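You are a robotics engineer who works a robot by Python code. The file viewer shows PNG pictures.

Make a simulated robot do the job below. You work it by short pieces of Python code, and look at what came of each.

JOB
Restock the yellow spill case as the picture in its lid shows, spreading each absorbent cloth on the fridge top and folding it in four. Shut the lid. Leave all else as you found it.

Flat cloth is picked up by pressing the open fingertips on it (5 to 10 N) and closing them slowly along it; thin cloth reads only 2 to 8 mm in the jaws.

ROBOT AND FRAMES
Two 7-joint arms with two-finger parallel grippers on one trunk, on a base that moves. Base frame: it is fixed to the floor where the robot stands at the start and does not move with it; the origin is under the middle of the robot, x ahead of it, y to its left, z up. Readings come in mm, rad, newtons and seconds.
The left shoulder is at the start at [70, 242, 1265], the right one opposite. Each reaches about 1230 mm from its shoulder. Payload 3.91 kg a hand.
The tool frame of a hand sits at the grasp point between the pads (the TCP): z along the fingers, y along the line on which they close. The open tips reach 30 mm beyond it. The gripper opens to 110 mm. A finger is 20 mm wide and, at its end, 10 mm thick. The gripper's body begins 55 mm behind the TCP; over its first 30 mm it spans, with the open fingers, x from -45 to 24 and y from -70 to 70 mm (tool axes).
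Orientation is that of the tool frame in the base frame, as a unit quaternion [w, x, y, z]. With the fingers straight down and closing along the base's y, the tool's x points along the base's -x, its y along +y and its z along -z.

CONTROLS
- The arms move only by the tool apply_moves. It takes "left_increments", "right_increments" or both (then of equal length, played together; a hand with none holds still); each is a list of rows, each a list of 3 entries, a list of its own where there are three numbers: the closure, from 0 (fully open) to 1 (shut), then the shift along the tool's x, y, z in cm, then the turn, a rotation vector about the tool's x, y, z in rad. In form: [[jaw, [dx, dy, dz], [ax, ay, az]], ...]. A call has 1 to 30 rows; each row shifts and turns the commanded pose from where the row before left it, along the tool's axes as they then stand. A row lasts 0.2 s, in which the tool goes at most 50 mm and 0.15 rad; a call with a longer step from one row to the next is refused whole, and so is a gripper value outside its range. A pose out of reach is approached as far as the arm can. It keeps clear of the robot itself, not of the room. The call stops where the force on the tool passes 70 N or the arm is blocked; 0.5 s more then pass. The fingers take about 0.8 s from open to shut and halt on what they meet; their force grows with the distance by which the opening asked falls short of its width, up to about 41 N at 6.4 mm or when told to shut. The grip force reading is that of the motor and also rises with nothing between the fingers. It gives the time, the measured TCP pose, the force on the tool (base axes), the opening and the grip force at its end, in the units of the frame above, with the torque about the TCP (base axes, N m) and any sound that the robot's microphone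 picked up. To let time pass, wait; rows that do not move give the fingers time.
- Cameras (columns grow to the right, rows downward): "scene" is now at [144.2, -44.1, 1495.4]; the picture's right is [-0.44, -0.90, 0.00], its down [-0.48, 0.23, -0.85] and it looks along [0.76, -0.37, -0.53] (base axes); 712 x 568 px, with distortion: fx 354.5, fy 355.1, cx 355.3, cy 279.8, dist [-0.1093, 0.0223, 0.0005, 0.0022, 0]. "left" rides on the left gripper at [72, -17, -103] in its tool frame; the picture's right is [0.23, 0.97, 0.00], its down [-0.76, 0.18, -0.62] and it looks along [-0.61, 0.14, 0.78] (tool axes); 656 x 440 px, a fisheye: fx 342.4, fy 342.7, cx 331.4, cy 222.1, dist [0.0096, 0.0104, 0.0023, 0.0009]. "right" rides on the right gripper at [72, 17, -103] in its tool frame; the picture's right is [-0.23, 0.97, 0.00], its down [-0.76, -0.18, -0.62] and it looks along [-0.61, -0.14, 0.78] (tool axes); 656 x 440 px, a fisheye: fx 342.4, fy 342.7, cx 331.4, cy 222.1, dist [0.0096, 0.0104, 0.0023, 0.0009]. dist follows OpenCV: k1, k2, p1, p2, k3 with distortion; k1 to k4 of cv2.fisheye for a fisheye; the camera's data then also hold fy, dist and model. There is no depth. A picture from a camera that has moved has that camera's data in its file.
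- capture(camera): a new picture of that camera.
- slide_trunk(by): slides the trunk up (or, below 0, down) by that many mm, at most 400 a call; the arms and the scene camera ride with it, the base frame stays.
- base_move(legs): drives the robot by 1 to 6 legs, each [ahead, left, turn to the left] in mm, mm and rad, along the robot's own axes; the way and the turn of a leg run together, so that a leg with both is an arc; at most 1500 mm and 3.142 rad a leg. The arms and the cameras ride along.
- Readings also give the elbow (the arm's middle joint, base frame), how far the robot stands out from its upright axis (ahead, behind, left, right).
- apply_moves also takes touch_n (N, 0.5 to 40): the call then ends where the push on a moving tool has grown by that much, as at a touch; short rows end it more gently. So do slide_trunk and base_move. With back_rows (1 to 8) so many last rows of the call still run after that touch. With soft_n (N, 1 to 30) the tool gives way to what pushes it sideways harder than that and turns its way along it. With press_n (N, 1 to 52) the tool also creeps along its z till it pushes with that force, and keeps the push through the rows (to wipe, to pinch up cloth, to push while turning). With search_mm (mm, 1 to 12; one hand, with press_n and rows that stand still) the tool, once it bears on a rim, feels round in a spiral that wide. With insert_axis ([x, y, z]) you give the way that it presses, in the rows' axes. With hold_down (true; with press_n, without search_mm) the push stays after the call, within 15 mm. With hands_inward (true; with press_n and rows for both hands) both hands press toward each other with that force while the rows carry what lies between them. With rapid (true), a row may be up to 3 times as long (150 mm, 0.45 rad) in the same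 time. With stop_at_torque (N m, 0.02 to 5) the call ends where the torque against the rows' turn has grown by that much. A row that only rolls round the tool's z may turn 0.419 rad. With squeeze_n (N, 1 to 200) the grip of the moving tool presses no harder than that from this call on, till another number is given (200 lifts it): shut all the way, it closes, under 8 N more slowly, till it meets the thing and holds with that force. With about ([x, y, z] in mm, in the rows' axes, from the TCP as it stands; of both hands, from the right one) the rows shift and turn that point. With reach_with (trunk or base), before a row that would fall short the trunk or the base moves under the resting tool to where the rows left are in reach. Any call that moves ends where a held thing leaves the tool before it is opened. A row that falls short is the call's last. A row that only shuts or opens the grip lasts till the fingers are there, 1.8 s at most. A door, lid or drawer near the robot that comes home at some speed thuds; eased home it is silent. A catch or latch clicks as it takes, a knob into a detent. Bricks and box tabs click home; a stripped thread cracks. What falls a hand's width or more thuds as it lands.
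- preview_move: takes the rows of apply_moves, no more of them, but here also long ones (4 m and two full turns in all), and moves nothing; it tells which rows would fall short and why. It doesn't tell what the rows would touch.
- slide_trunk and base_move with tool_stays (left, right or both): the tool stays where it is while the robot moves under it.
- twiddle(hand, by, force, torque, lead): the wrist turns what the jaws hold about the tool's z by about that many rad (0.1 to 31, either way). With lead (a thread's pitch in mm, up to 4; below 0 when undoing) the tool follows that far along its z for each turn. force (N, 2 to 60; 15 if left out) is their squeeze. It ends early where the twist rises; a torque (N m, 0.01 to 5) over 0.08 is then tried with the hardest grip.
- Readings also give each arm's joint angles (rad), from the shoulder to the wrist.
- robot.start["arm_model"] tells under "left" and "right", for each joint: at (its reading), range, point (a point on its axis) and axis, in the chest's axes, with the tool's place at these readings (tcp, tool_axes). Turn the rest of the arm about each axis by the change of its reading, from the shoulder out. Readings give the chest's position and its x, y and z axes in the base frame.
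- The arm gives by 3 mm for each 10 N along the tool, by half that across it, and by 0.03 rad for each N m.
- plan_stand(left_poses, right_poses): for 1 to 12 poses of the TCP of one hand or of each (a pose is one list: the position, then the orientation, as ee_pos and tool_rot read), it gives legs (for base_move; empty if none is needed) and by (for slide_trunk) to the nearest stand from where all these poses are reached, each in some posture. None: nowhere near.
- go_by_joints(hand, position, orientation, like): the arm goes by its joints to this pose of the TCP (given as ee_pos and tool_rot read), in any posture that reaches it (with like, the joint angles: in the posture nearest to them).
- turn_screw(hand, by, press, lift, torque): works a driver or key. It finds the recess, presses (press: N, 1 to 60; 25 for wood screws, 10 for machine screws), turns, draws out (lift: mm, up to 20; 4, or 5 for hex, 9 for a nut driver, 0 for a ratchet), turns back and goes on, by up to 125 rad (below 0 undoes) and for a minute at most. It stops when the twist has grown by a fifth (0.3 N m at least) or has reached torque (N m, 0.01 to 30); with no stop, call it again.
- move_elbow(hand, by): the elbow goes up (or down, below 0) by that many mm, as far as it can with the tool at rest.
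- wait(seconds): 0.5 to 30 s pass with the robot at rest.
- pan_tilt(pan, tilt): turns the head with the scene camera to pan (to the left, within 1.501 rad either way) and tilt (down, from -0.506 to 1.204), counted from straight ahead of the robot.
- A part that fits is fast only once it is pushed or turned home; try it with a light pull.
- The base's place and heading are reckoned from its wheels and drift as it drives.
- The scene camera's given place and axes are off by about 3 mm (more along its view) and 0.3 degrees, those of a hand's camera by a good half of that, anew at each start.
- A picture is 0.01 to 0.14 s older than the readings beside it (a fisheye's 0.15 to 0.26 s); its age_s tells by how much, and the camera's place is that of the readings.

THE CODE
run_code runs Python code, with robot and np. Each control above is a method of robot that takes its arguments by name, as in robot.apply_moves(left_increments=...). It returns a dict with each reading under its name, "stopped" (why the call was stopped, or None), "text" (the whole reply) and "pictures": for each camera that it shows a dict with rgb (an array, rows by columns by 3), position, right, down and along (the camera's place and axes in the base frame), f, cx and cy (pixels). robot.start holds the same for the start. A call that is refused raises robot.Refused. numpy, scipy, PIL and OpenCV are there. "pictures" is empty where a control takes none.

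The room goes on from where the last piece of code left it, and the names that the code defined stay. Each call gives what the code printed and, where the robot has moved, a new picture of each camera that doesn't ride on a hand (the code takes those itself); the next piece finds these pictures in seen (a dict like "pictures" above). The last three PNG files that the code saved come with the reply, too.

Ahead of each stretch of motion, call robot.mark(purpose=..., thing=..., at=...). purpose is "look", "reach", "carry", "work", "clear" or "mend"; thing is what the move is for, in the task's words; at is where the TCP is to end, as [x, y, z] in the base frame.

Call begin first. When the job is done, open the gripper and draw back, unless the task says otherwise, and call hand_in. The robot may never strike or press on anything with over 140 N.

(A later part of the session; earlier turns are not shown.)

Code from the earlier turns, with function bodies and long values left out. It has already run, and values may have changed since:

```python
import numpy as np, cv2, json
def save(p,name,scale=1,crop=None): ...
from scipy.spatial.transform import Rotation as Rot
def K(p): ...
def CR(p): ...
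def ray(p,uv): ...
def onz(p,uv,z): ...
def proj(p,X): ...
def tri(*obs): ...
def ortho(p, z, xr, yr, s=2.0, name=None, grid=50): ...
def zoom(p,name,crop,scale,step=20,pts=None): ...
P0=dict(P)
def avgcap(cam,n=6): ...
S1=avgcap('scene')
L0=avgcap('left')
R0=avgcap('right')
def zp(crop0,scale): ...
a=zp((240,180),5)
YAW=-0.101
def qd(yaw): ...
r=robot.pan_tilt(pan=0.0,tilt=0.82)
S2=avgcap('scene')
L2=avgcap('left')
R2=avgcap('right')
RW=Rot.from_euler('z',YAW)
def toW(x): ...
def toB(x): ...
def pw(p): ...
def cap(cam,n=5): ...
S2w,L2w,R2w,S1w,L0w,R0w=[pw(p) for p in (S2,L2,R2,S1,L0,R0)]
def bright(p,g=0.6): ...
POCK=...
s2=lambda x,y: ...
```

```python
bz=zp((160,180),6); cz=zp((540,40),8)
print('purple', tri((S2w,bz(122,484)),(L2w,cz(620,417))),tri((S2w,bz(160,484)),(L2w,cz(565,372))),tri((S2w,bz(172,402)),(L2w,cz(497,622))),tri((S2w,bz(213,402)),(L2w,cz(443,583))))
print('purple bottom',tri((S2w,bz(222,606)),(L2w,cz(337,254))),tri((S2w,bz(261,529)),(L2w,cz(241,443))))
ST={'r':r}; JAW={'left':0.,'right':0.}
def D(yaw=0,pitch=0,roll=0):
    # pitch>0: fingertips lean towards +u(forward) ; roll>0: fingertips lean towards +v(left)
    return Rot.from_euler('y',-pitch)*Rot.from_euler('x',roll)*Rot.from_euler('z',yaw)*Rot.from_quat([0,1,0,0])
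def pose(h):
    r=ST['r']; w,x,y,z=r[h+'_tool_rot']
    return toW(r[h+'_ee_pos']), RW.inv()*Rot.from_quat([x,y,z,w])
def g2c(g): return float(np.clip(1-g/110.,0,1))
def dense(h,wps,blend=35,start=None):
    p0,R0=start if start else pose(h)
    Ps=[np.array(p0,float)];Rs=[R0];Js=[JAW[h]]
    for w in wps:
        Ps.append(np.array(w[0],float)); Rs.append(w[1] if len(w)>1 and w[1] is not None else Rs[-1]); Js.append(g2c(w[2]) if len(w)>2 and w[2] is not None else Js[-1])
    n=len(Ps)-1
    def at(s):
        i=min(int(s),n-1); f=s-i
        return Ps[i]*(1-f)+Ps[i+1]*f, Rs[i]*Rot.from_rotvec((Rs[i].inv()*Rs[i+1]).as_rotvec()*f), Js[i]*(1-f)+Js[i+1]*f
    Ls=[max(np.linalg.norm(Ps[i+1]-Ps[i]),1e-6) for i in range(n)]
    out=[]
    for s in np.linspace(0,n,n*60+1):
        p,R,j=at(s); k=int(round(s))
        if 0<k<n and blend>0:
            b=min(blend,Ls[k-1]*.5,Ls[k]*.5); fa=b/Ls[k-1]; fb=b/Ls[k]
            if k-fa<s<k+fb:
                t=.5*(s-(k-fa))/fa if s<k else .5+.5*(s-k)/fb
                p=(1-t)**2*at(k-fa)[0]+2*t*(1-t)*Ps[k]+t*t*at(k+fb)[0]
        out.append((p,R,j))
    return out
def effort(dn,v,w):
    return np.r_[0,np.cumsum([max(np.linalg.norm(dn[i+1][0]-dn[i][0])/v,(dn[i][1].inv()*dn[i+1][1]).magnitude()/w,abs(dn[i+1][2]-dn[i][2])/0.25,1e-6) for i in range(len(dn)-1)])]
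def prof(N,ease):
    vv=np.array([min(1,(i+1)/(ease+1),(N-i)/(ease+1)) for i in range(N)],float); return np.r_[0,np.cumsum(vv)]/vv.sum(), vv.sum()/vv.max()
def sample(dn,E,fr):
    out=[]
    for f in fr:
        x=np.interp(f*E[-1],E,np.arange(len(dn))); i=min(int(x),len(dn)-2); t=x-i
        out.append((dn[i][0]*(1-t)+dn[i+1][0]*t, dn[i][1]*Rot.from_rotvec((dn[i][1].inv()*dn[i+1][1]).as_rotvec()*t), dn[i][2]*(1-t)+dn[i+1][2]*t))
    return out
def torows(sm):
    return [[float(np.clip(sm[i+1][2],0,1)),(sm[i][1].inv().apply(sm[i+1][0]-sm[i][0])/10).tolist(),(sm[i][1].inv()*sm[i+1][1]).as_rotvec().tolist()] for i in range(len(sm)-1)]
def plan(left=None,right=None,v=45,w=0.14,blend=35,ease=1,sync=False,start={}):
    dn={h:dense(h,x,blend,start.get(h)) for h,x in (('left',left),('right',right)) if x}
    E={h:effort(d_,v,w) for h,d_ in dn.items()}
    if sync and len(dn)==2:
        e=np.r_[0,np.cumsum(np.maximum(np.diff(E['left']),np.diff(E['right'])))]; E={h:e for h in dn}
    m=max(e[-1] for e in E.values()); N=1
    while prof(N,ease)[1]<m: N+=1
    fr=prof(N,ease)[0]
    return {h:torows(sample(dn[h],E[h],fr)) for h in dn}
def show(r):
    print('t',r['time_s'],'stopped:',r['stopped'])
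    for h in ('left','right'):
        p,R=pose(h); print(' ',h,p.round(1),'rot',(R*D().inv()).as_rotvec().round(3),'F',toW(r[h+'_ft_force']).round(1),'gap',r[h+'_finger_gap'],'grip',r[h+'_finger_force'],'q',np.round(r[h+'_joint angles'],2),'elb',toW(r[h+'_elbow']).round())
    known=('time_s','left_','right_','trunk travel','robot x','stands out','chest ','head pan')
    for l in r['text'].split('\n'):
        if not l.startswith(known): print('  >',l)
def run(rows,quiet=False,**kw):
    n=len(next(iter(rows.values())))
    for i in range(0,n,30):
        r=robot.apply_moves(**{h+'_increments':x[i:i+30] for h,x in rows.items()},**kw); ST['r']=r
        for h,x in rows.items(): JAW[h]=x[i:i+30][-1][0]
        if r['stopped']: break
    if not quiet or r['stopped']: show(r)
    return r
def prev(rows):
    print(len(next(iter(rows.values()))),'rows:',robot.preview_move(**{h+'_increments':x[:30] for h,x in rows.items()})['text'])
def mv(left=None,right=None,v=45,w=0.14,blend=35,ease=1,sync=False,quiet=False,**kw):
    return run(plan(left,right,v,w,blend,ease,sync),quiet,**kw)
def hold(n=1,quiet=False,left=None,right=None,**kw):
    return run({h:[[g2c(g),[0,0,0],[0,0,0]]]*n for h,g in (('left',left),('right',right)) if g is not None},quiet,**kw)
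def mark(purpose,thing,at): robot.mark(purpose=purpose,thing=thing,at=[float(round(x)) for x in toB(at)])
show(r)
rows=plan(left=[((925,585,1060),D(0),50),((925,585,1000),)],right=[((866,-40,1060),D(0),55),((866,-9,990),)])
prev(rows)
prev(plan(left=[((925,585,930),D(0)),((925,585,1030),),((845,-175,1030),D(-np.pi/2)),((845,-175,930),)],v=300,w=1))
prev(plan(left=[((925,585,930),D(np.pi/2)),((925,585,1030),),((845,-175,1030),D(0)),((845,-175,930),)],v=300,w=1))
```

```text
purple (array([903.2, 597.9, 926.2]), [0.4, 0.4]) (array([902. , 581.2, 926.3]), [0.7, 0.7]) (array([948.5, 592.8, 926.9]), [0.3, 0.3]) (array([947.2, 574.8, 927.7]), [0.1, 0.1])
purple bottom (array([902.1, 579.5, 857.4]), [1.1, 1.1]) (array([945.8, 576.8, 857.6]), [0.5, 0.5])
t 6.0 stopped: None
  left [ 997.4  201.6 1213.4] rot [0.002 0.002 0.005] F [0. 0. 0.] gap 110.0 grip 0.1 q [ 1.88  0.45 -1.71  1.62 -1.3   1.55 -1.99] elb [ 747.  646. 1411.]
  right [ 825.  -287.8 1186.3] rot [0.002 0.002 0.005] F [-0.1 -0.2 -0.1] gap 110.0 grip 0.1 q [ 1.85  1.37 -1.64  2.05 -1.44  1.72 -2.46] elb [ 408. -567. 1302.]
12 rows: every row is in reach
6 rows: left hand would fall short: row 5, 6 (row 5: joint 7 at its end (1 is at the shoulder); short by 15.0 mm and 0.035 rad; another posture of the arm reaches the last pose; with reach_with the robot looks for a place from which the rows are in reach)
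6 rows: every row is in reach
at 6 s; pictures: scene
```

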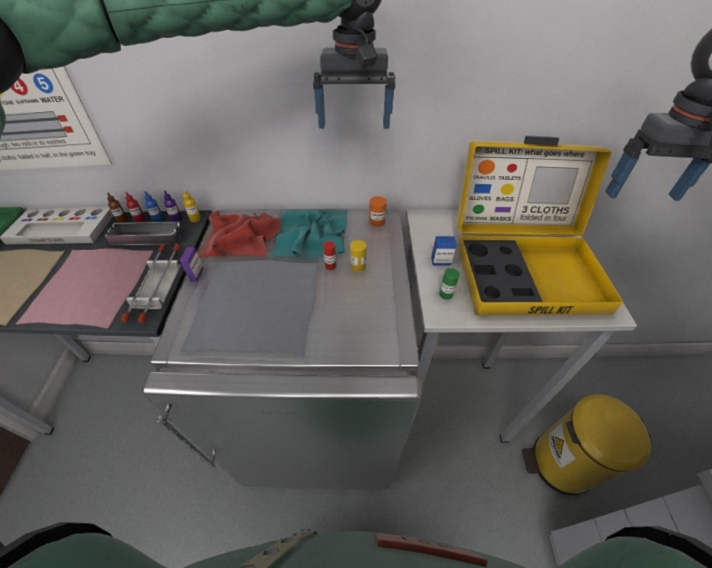

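```python
mark('reach','eye wash bottle (right hand) and masks box (left hand)',(866,-9,975))
r=mv(left=[((925,570,1060),D(np.pi/2-0.09),70),((925,587,980),)],right=[((866,-25,1050),D(0),55),((866,-9,975),)])
R3=cap('right'); L3=cap('left')
ortho(bright(R3),921,(800,1030),(-120,80),4,'a.png',grid=10*2)
ortho(bright(R3),886,(790,1040),(-240,-40),4,'b.png',grid=20)
ortho(bright(L3),926.7,(860,990),(520,650),6,'c.png',grid=10);
```

```text
t 10.0 stopped: None
  left [924.5 588.1 981.8] rot [-0.     0.002  1.478] F [-0.1 -0.  -0.1] gap 69.0 grip 0.1 q [ 1.77  1.08 -1.98  1.89 -1.56  1.31 -0.88] elb [ 547.  903. 1305.]
  right [865.4  -7.4 975.9] rot [-0.006 -0.     0.001] F [-0.1 -0.2 -0.2] gap 55.0 grip 0.1 q [ 1.59  0.91 -1.78  2.07 -1.67  1.4  -1.96] elb [ 632. -447. 1263.]
  > left joints allow a turn about the tool's z of: [2.094, -3.84]
  > right joints allow a turn about the tool's z of: [4.887, -0.873]
at 10 s; pictures: scene, a.png, b.png, c.png
```

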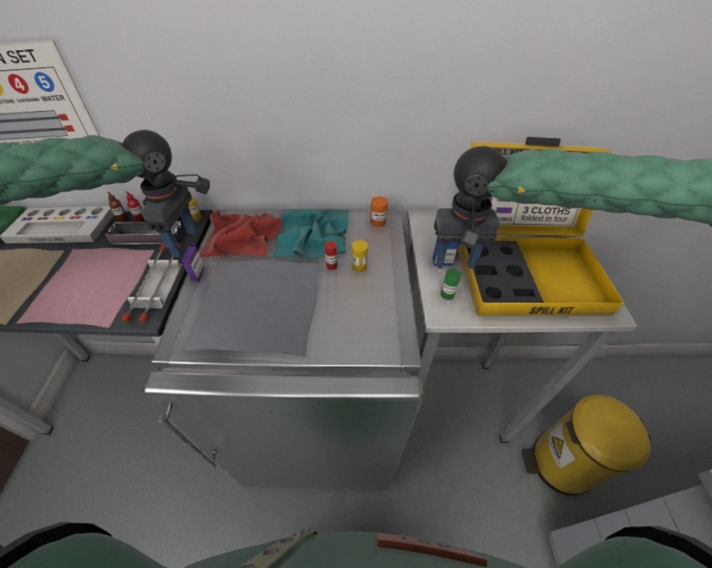

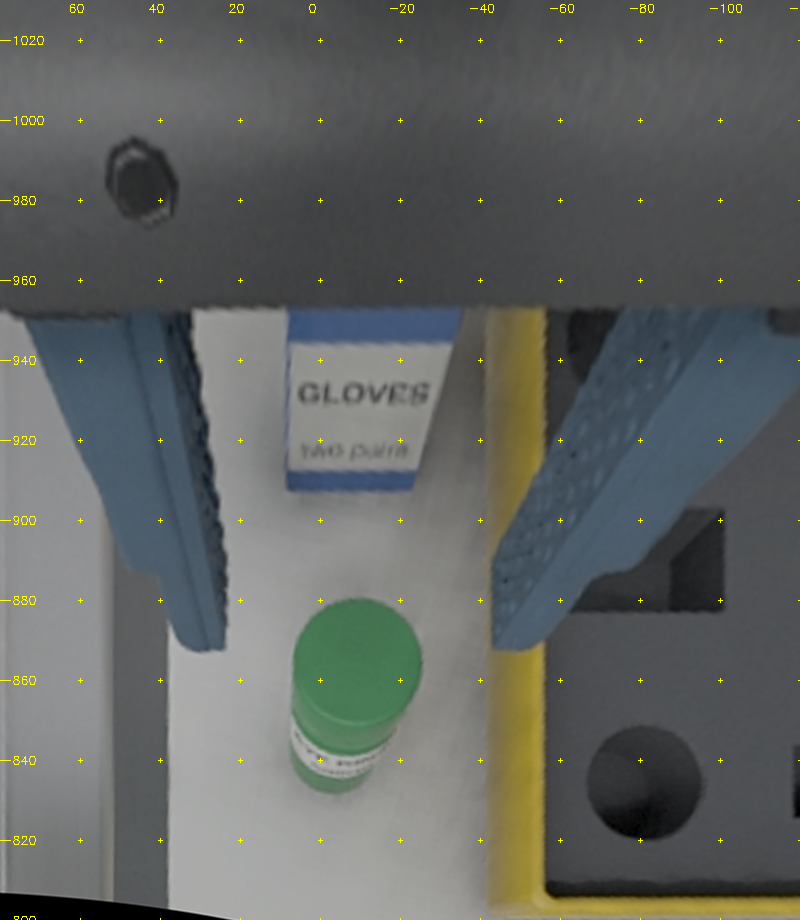

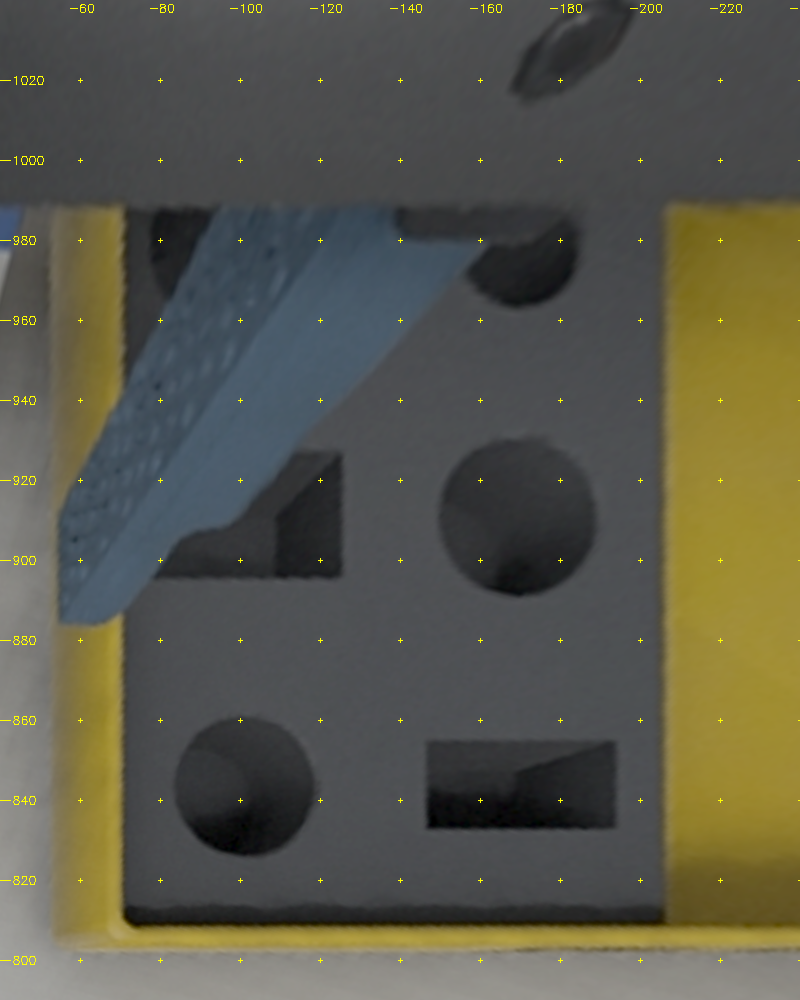

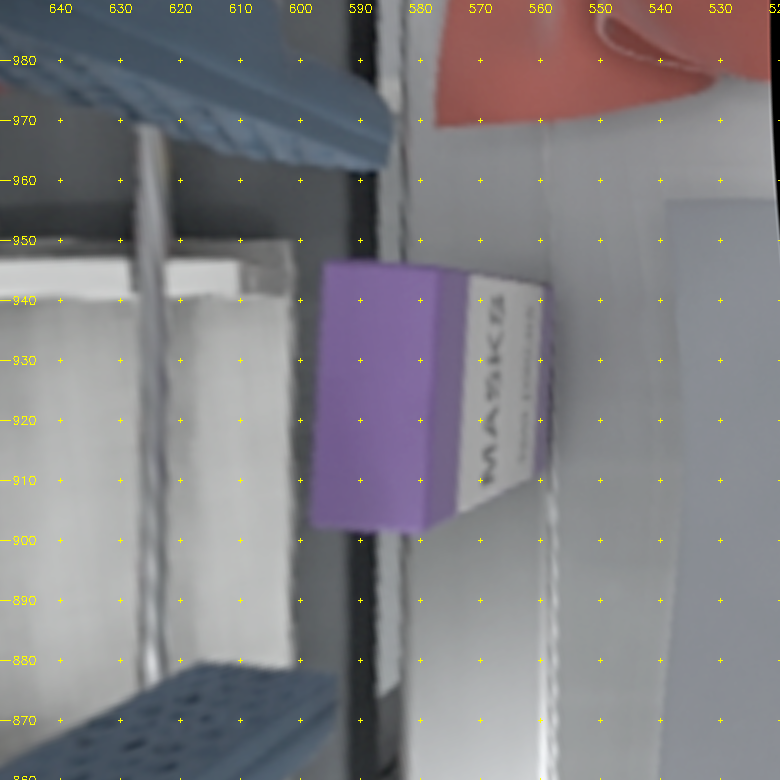

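```python
def tw(*obs):
    return tri(*[(p,proj(p,X)) for p,X in obs])
for k,X3 in (('green',(843.5,-101.2)),('purple',(844,-170.3)),('yellow',(910.8,-169.6))):
    print(k,tw((R2w,POCK[k]+(886,)),(R3,X3+(886,))))
print('green top',tri((R2w,s2(1127,131)),(R3,proj(R3,(865,-9.3,921)))))
print('green top',tw((R2w,(876.2,14.3,886)),(R3,(865,-9.3,921))))
print('blue label top L',tw((R2w,(971,24.5,886)),(R3,(944.3,7,921))),'R',tw((R2w,(971,-17,886)),(R3,(944.5,-32.8,921))))
print('blue bottom R',tw((R2w,(942.3,-57.5,886)),(R3,(907.5,-23.2,921))),'L',tw((R2w,(942.3,-14,886)),(R3,(907.5,8.2,921))))
print('purple',tri((L2w,cz(620,417)),(L3,proj(L3,(902,598.3,926.7)))),tri((L2w,cz(497,622)),(L3,proj(L3,(946.5,596,926.7)))),tri((L2w,cz(337,254)),(L3,proj(L3,(910.5,558.5,926.7)))))
print(R2w['position'],R3['position'])
```

```text
green (array([ 845.2, -103.8,  881.6]), [0.5, 0.5])
purple (array([ 845.2, -173.8,  882.3]), [0.2, 0.2])
yellow (array([ 914.1, -174. ,  881.3]), [0.4, 0.4])
green top (array([865.7,  -9.3, 920.6]), [0.5, 0.5])
green top (array([865.8,  -9.5, 919.6]), [0.1, 0.1])
blue label top L (array([957.7,   7.2, 908.4]), [1.1, 1.1]) R (array([954.9, -34.8, 912.4]), [1.7, 1.7])
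blue bottom R (array([959.4, -38.2, 849.2]), [0.2, 0.2]) L (array([957.9,   7.5, 851.7]), [0.4, 0.4])
purple (array([902.7, 597.8, 927.1]), [0.6, 0.6]) (array([947.9, 598.8, 921.5]), [1.0, 1.0]) (array([901. , 577.5, 858.4]), [1.1, 1.1])
[ 752.56991104 -271.10117852 1290.5       ] [ 793.03201511   10.01114447 1080.        ]
at 10 s; pictures: none, as the robot has not moved
```

```python
POCK={'green':(845.2,-103.8),'purple':(845.2,-173.8),'blue':(914.1,-103.8),'yellow':(914.1,-174),'orange':(983,-103.8),'red':(983,-174)}
mark('reach','eye wash bottle',(865.7,-9.4,929))
r=mv(right=[((865.7,-9.4,929),D(0),46)],v=25)
r=hold(1,right=0,squeeze_n=12)
R4=cap('right'); save(R4,'a.png',2)
```

```text
t 10.9 stopped: None
  left [924.9 588.1 981.4] rot [0.002 0.004 1.478] F [-0.1  0.2  0. ] gap 69.0 grip 0.0 q [ 1.77  1.08 -1.98  1.89 -1.56  1.31 -0.88] elb [ 547.  903. 1305.]
  right [866.5  -9.4 929. ] rot [0.002 0.002 0.001] F [ 0.3 -0.4  0.2] gap 46.0 grip 0.2 q [ 1.52  0.9  -1.8   2.05 -1.73  1.35 -1.97] elb [ 634. -444. 1240.]
  > right joints allow a turn about the tool's z of: [5.061, -1.047]
t 12.4 stopped: None
  left [924.6 588.2 981.5] rot [0.002 0.004 1.478] F [ 0.   0.  -0.1] gap 69.0 grip 0.0 q [ 1.77  1.08 -1.98  1.89 -1.56  1.31 -0.88] elb [ 547.  903. 1305.]
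  right [866.1  -9.8 929.2] rot [ 0.006 -0.002  0.001] F [ 0.  -0.3  0.5] gap 32.1 grip 10.4 q [ 1.52  0.9  -1.79  2.05 -1.73  1.34 -1.97] elb [ 632. -446. 1239.]
  > right joints allow a turn about the tool's z of: [5.061, -1.047]
at 12 s; pictures: scene, a.png
```

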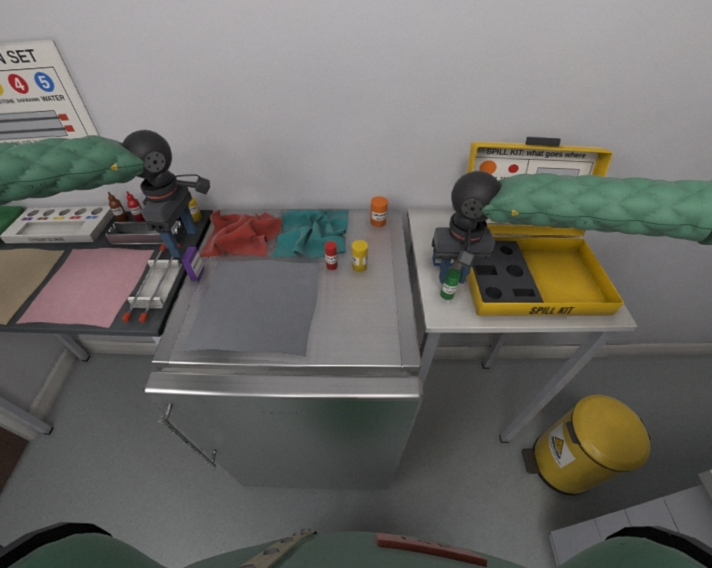

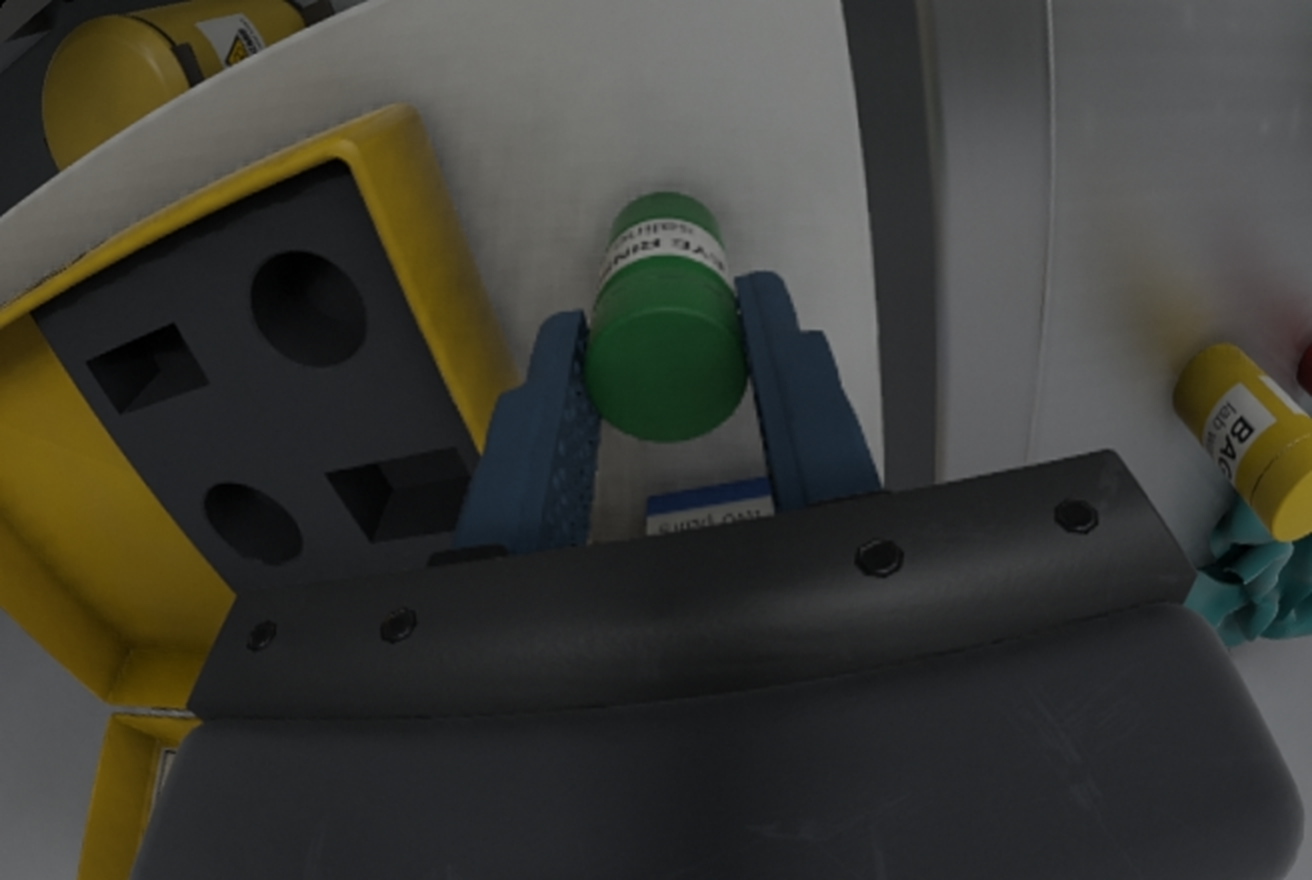

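```python
mark('carry','eye wash bottle',(845.5,-103.8,933))
r=mv(right=[((866,-9.8,1005),D(0)),((845.5,-103.8,1005),),((845.5,-103.8,968),)],v=35,blend=25)
R5=cap('right')
def circ(c,rad,z,n=48):
    t=np.linspace(0,2*np.pi,n,endpoint=False); return np.stack([c[0]+rad*np.cos(t),c[1]+rad*np.sin(t),np.full(n,z)],1)
p,Rr=pose('right')
zoom(bright(R5),'a.png',(260,50,420,240),6,pts=np.r_[circ(POCK['green'],17.7,881.7),circ(p[:2]-[.4,0],15.5,p[2]-79),circ(p[:2]-[.4,0],16,p[2]-9)])
ortho(bright(R5),881.7,(800,940),(-210,-60),6,'b.png',grid=10);
```

```text
t 15.0 stopped: None
  left [924.6 587.4 981.4] rot [0.002 0.004 1.478] F [ 0.1 -0.1  0. ] gap 69.0 grip 0.0 q [ 1.76  1.08 -1.98  1.89 -1.56  1.31 -0.88] elb [ 547.  903. 1305.]
  right [ 845.1 -103.   968.6] rot [-0.004 -0.    -0.007] F [ 0.1 -0.1 -0.5] gap 32.1 grip 10.7 q [ 1.58  1.09 -1.78  2.11 -1.69  1.39 -2.1 ] elb [ 553. -506. 1258.]
  > right joints allow a turn about the tool's z of: [5.061, -0.873]
at 15 s; pictures: scene, a.png, b.png
```

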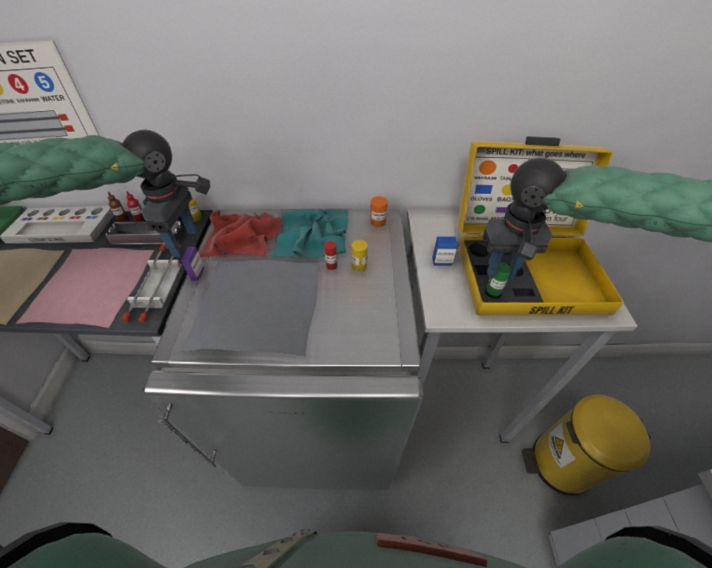

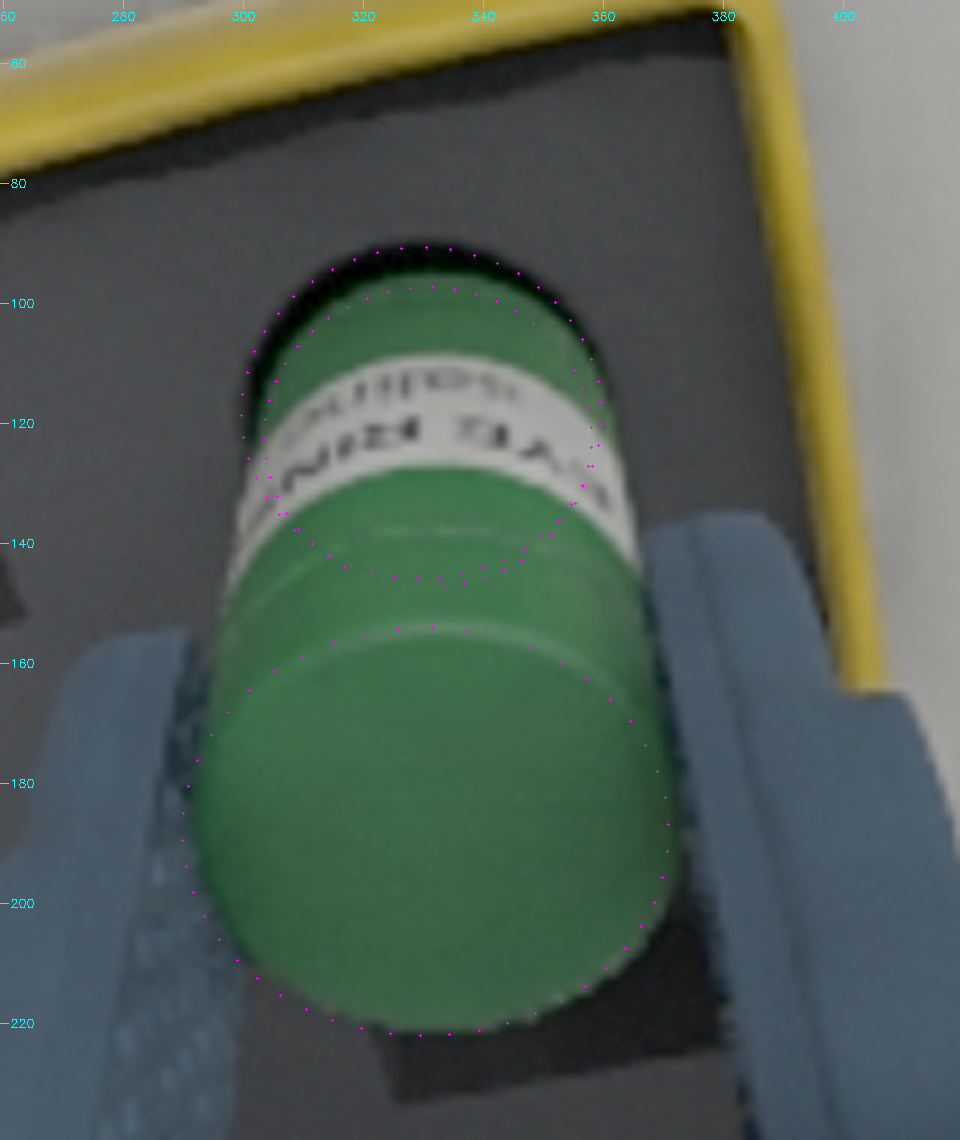

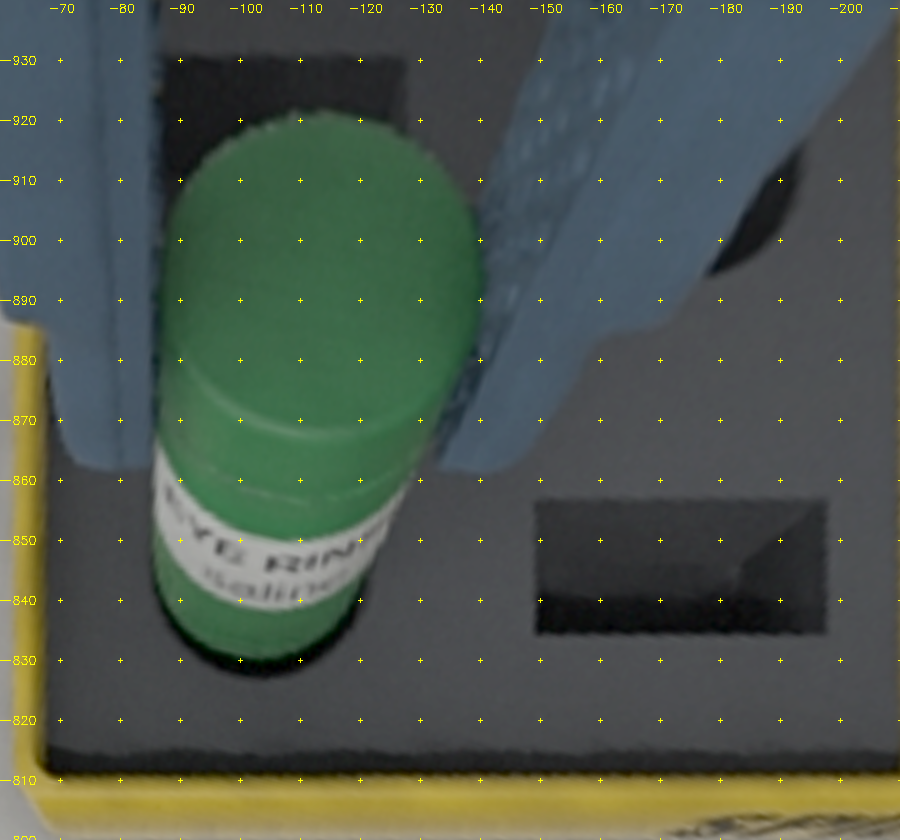

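```python
r=mv(right=[((846,-104.2,962),D(0)),((846,-104.2,928),)],v=5,blend=0,ease=0,touch_n=4)
```

```text
t 17.3 stopped: stopped in row 9 (right hand): the force on the tool changed by as much as was asked; the commanded pose now lies on the row's line, as far along as the tool got
  left [925.1 587.4 981.1] rot [0.002 0.004 1.478] F [-0.1  0.2  0.3] gap 69.0 grip 0.1 q [ 1.77  1.08 -1.98  1.89 -1.56  1.31 -0.88] elb [ 547.  903. 1304.]
  right [ 846.9 -103.5  935. ] rot [-0.004  0.002  0.001] F [ 0.  -0.3 -0.7] gap 32.1 grip 10.8 q [ 1.56  1.08 -1.82  2.09 -1.72  1.34 -2.1 ] elb [ 558. -502. 1249.]
  > right joints allow a turn about the tool's z of: [5.061, -0.873]
  > stopped in row 9 (right hand): the force on the tool changed by as much as was asked; the commanded pose now lies on the row's line, as far along as the tool got
at 17 s; pictures: scene
```

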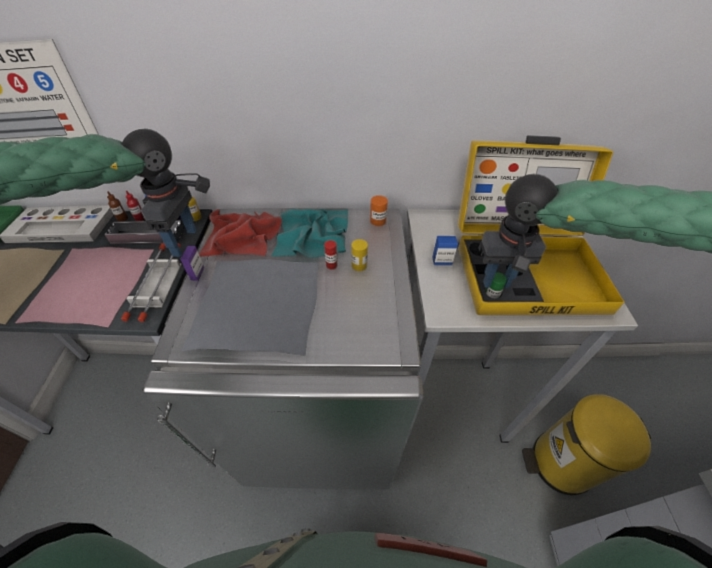

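```python
mark('clear','eye wash bottle',(847,-103.5,975))
r=hold(2,right=42,quiet=True)
mark('reach','gloves box',(972,-15.5,972))
r=mv(right=[((847,-103.6,990),D(0),42),((972,-15.5,1000),D(0),60),((972,-15.5,972),)],v=40,blend=25)
R6=cap('right')
ortho(bright(R6),920,(910,1030),(-90,50),7,'a.png',grid=10)
ortho(bright(R6),881.7,(860,1040),(-220,-40),5,'b.png',grid=10);
```

```text
t 20.7 stopped: None
  left [924.3 588.  981.5] rot [0.002 0.004 1.478] F [0.5 0.3 0.2] gap 69.0 grip 0.0 q [ 1.76  1.08 -1.98  1.89 -1.57  1.31 -0.88] elb [ 547.  903. 1307.]
  right [971.8 -16.5 973.1] rot [0.008 0.    0.003] F [ 0.  -0.2 -0.2] gap 60.1 grip 0.1 q [ 1.57  0.82 -1.74  1.82 -1.62  1.39 -2.14] elb [ 665. -414. 1259.]
  > right joints allow a turn about the tool's z of: [5.061, -0.698]
at 21 s; pictures: scene, a.png, b.png
```

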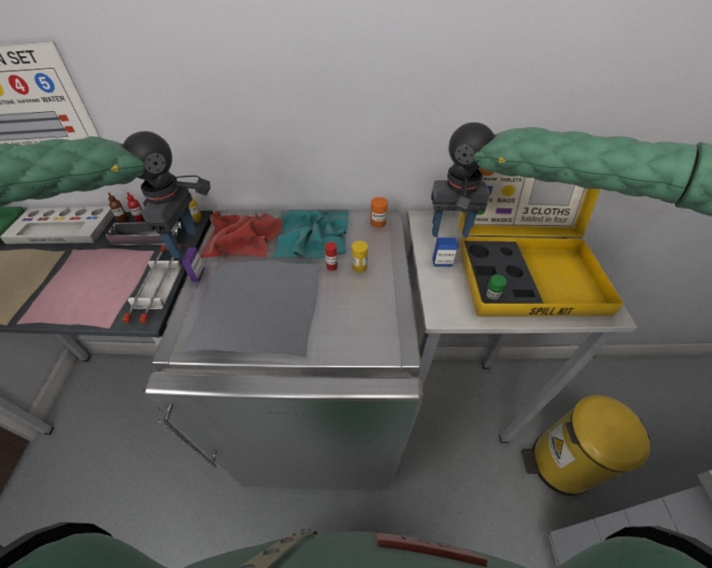

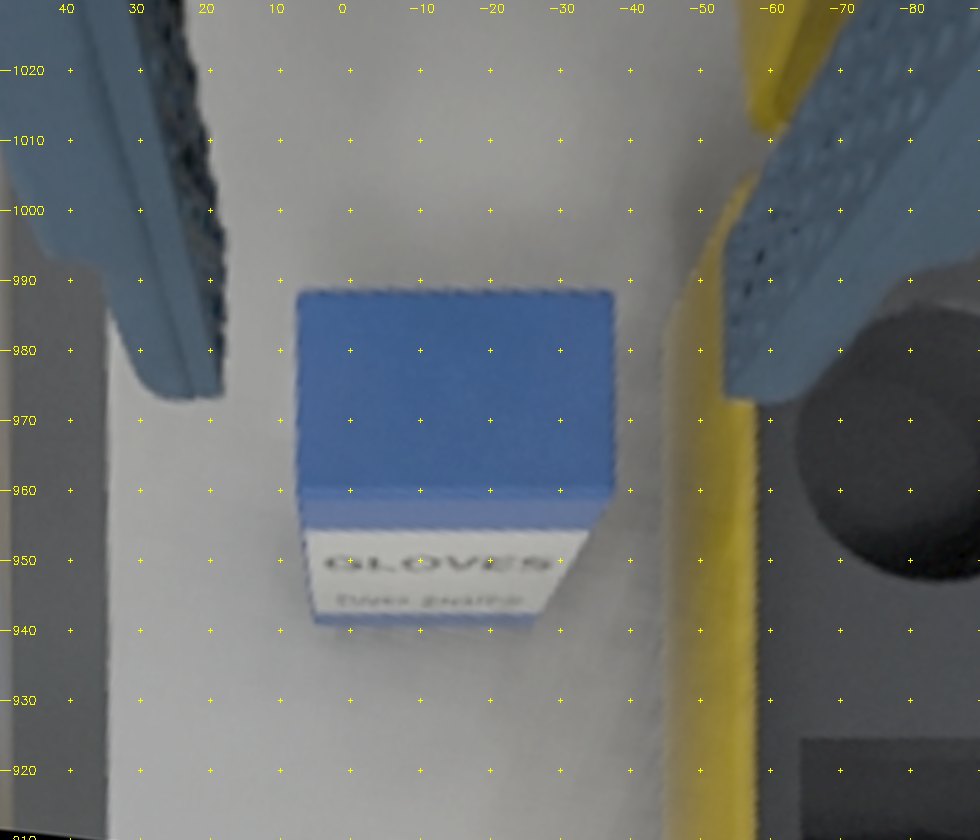

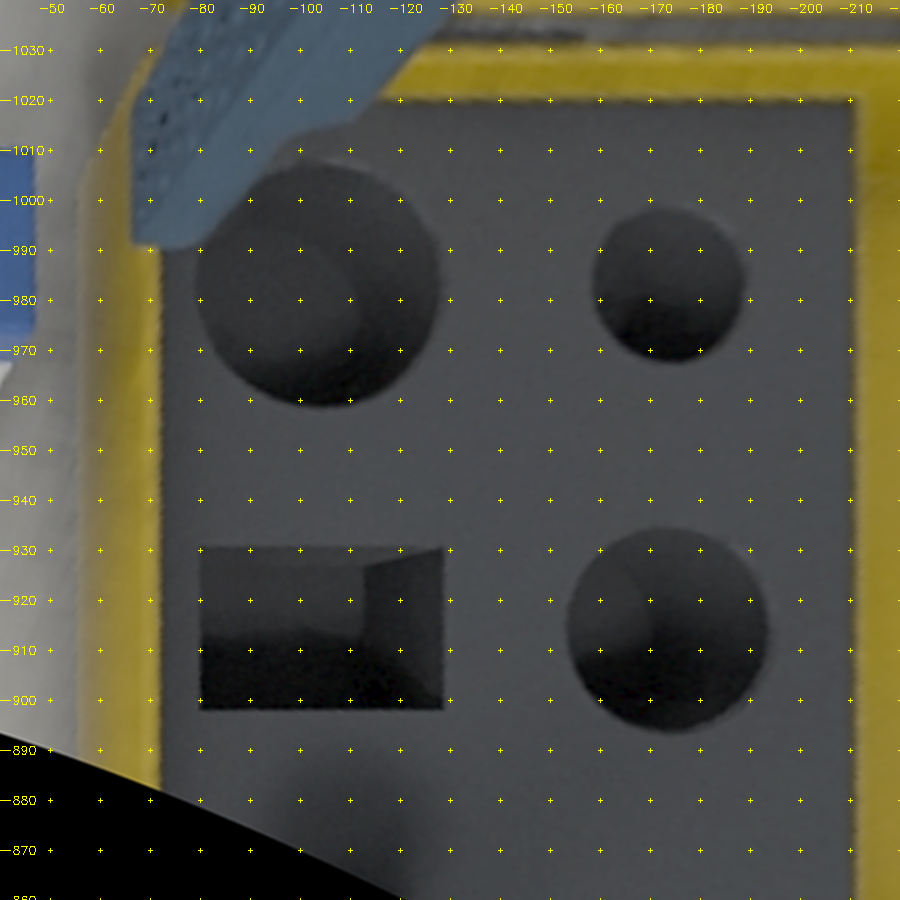

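```python
POCK.update({'blue':(914.4,-104.2),'orange':(983.3,-103.6),'red':(983.2,-173.6),'yellow':(914.2,-173.5)})
mark('reach','gloves box',(974,-15.6,929))
r=mv(right=[((973.7,-15.6,929),D(0),56)],v=25,quiet=True)
r=hold(1,right=0,squeeze_n=8)
g=pose('right')[0]
mark('carry','gloves box',(914.4,-104.6,934))
r=mv(right=[((g[0],g[1],1005),D(0)),((914.4+g[0]-974,-104.8,1005),),((914.4+g[0]-974,-104.8,968),)],v=35,blend=25)
R7=cap('right')
def rect(c,du,dv,z,n=12):
    t=np.linspace(-1,1,n); o=np.ones(n)
    return np.stack([c[0]+du/2*np.r_[t,t,o,-o],c[1]+dv/2*np.r_[o,-o,t,t],np.full(4*n,z)],1)
p,Rr=pose('right')
zoom(bright(R7),'a.png',(250,50,420,240),6,pts=np.r_[rect(POCK['blue'],32.5,49,881.7),rect(p[:2]+[974-g[0],.6],28.5,45,p[2]-79),rect(p[:2]+[974-g[0],.6],28.5,45,p[2]-9)])
```

```text
t 22.9 stopped: None
  left [924.5 588.2 981.3] rot [0.002 0.004 1.478] F [0.1 0.2 0.3] gap 69.0 grip 0.0 q [ 1.76  1.08 -1.98  1.89 -1.57  1.31 -0.88] elb [ 547.  903. 1307.]
  right [973.8 -15.8 928.2] rot [-0.004  0.004  0.001] F [-0.  -0.5  0.9] gap 44.9 grip 7.7 q [ 1.52  0.8  -1.76  1.79 -1.67  1.35 -2.14] elb [ 671. -406. 1238.]
  > right joints allow a turn about the tool's z of: [5.061, -0.698]
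t 25.5 stopped: None
  left [924.6 587.5 981.4] rot [0.002 0.004 1.478] F [-0.   0.2  0.1] gap 69.0 grip 0.0 q [ 1.76  1.08 -1.99  1.89 -1.57  1.31 -0.88] elb [ 548.  902. 1307.]
  right [ 913.6 -104.7  968. ] rot [ 0.002 -0.004  0.001] F [ 0.  -0.4 -0.3] gap 44.9 grip 8.1 q [ 1.57  1.01 -1.77  1.95 -1.66  1.38 -2.19] elb [ 588. -483. 1260.]
  > right joints allow a turn about the tool's z of: [5.236, -0.698]
at 26 s; pictures: scene, a.png
```

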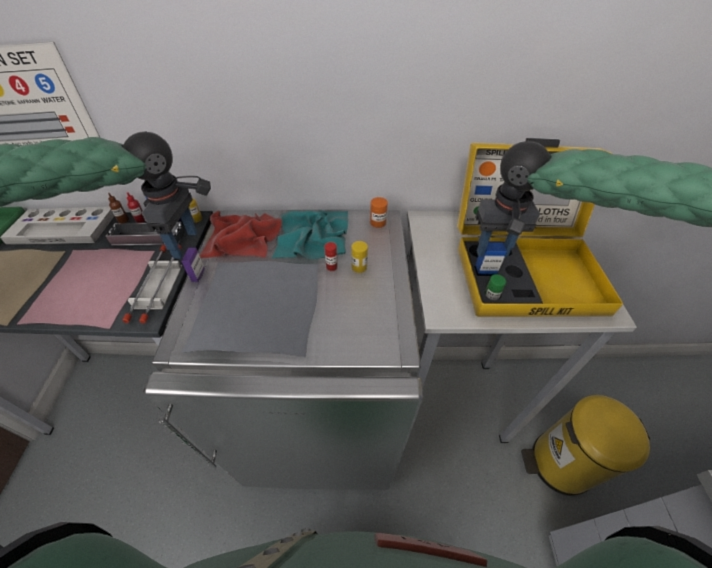

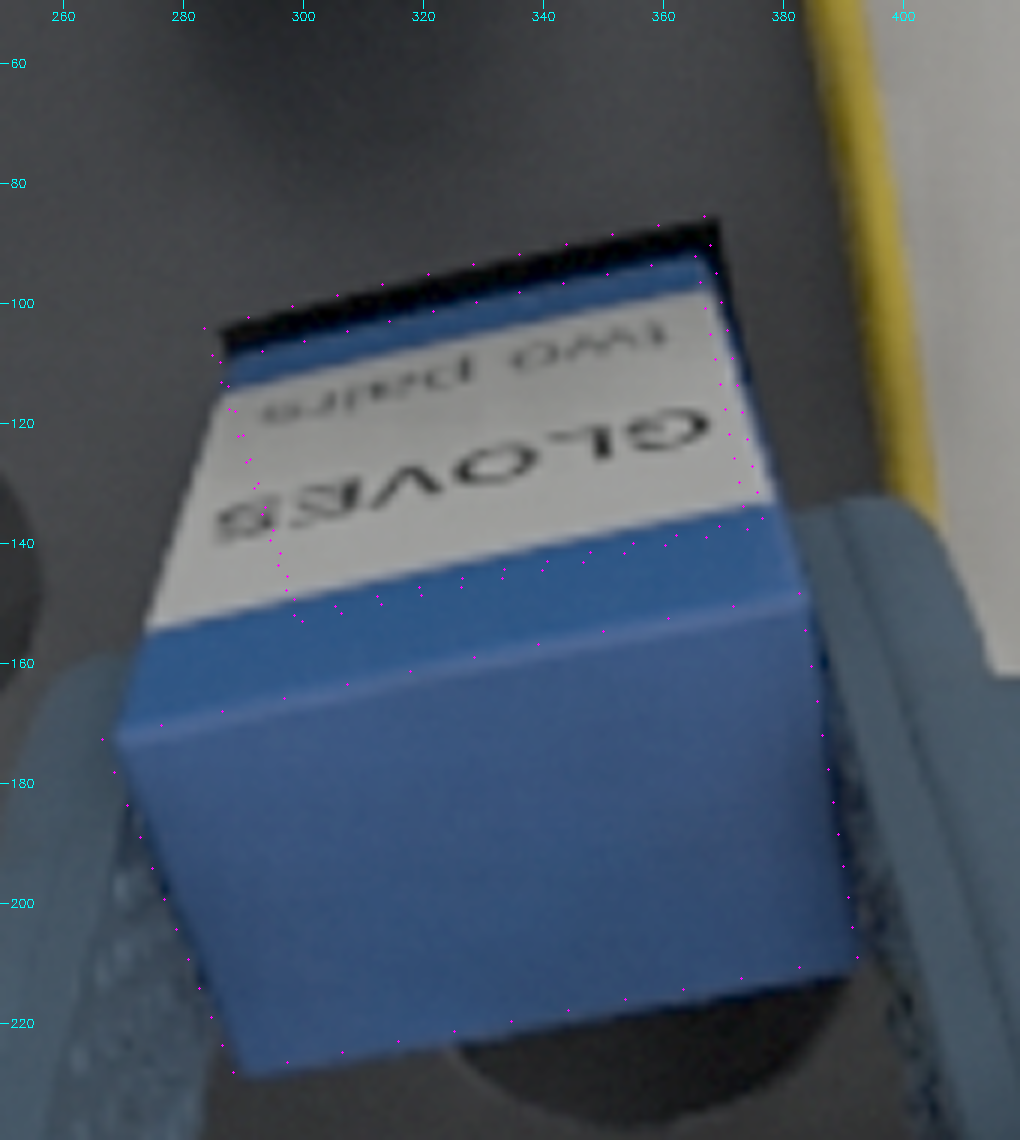

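```python
def seat(h,uv,R,z0=961,z1=928):
    r=mv(**{h:[((uv[0],uv[1],z0),R),((uv[0],uv[1],z1),)]},v=5,blend=0,ease=0,touch_n=4)
    return pose(h)[0]
p=seat('right',(914.5,-104.3),D(0))
if p[2]<937:
    mark('clear','gloves box',(p[0],p[1],990))
    hold(2,right=53,quiet=True)
    mark('reach','granules jar',(1127,138,975))
    rows=plan(right=[((p[0],p[1],1000),D(0),53),((985,70,1020),D(0.1,0.1),64),((1122,138,1010),D(0,0.15),64),((1127,138,975),)],v=45,blend=30)
    prev(rows); r=run(rows)
    R8=cap('right')
    ortho(bright(R8),927,(1060,1200),(60,220),6,'a.png',grid=10)
```

```text
t 27.9 stopped: stopped in row 9 (right hand): the force on the tool changed by as much as was asked; the commanded pose now lies on the row's line, as far along as the tool got
  left [925.  587.5 981.2] rot [0.002 0.004 1.478] F [ 0.  -0.1  0.3] gap 69.0 grip 0.0 q [ 1.76  1.08 -1.99  1.89 -1.57  1.31 -0.88] elb [ 548.  902. 1307.]
  right [ 914.6 -103.9  934. ] rot [ 0.002 -0.004  0.001] F [-0.1 -0.4 -0.3] gap 44.9 grip 8.3 q [ 1.52  1.   -1.78  1.93 -1.7   1.34 -2.19] elb [ 591. -479. 1245.]
  > right joints allow a turn about the tool's z of: [5.236, -0.698]
  > stopped in row 9 (right hand): the force on the tool changed by as much as was asked; the commanded pose now lies on the row's line, as far along as the tool got
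11 rows: every row is in reach
t 31.4 stopped: None
  left [924.4 587.4 981.9] rot [-0.     0.002  1.476] F [-0.1  0.2 -0.1] gap 69.0 grip 0.1 q [ 1.76  1.08 -1.98  1.9  -1.57  1.31 -0.87] elb [ 547.  903. 1309.]
  right [1128.2  137.8  974.3] rot [-0.007 -0.147 -0.005] F [-0.1 -0.  -0.2] gap 62.9 grip 0.1 q [ 1.54  0.45 -1.7   1.4  -1.71  1.34 -2.16] elb [ 772. -245. 1246.]
  > right joints allow a turn about the tool's z of: [5.236, -0.698]
at 31 s; pictures: scene, a.png
```

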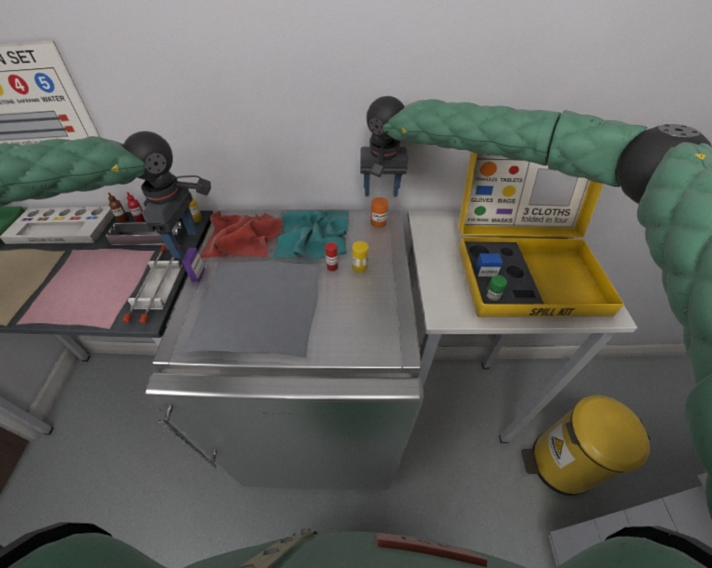

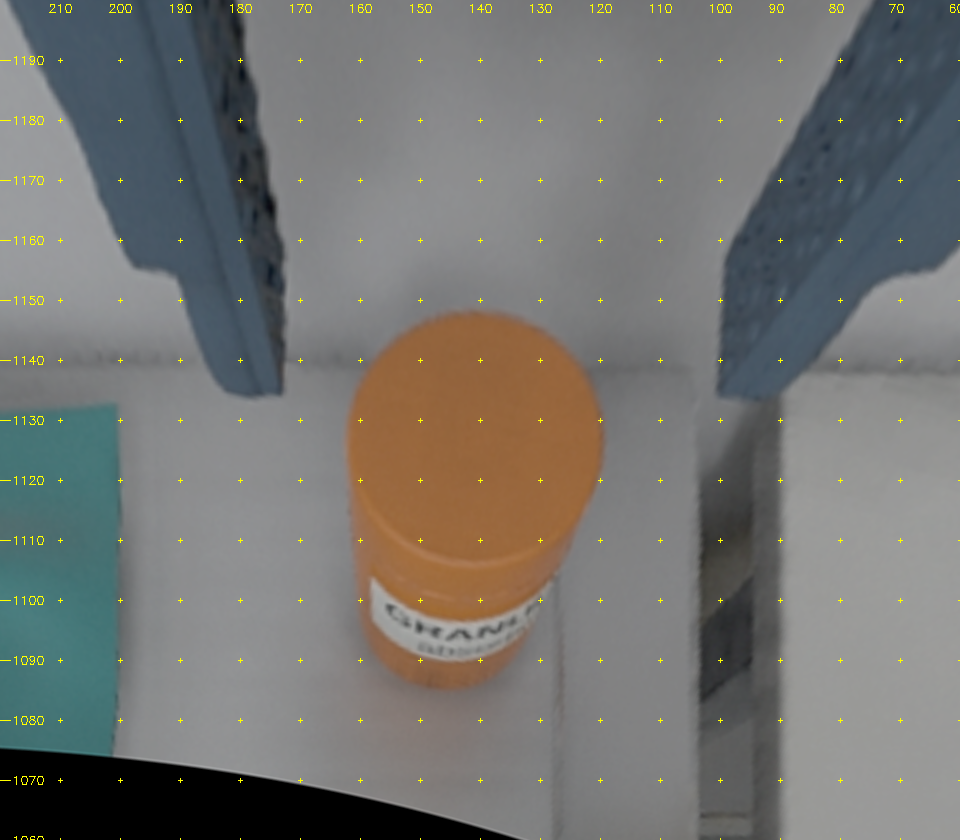

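```python
def sil_fit(ps,rad,c0,z0,colfn,H=70,fit_r=False):
    # fit an upright cylinder (centre u,v, top z) to colour-edge points of the silhouette's top half in several pictures
    pass
print(tri((R2w,s2(1220,427)),(R8,proj(R8,(1126.9,140.7,927)))), tri((L2w,s2(522,288)),(R8,proj(R8,(1126.9,140.7,927)))))
for z in (920,922,924): print(z,onz(R8,proj(R8,(1126.9,140.7,927)),z), onz(R8,proj(R8,(1085.3,146,927)),z-70))
print('teal corner',tri((L2w,s2(639,329)),(R8,proj(R8,(1132.6,200.5,927)))))
zoom(bright(R2w),'a.png',(570,170,640,235),12,step=10,pts=np.r_[circ((1131.6,140),22.5,920),circ((1131.6,140),22.5,850)])
zoom(bright(R8),'b.png',(260,50,420,240),6,pts=np.r_[circ((1131.6,140),22.5,920),circ((1131.6,140),22.5,850)])
```

```text
(array([1132.2,  139.9,  916.9]), [0.8, 0.8]) (array([1108.9,  143.8,  956.6]), [0.1, 0.1])
920 [1131.17479365  139.93755979  920.        ] [1109.39359632  140.53441758  850.        ]
922 [1129.95342404  140.15539985  922.        ] [1108.76778862  140.67638076  852.        ]
924 [1128.73205442  140.37323991  924.        ] [1108.14198093  140.81834394  854.        ]
teal corner (array([1180.9,  225.6,  849.8]), [1.8, 1.8])
at 31 s; pictures: a.png, b.png
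```

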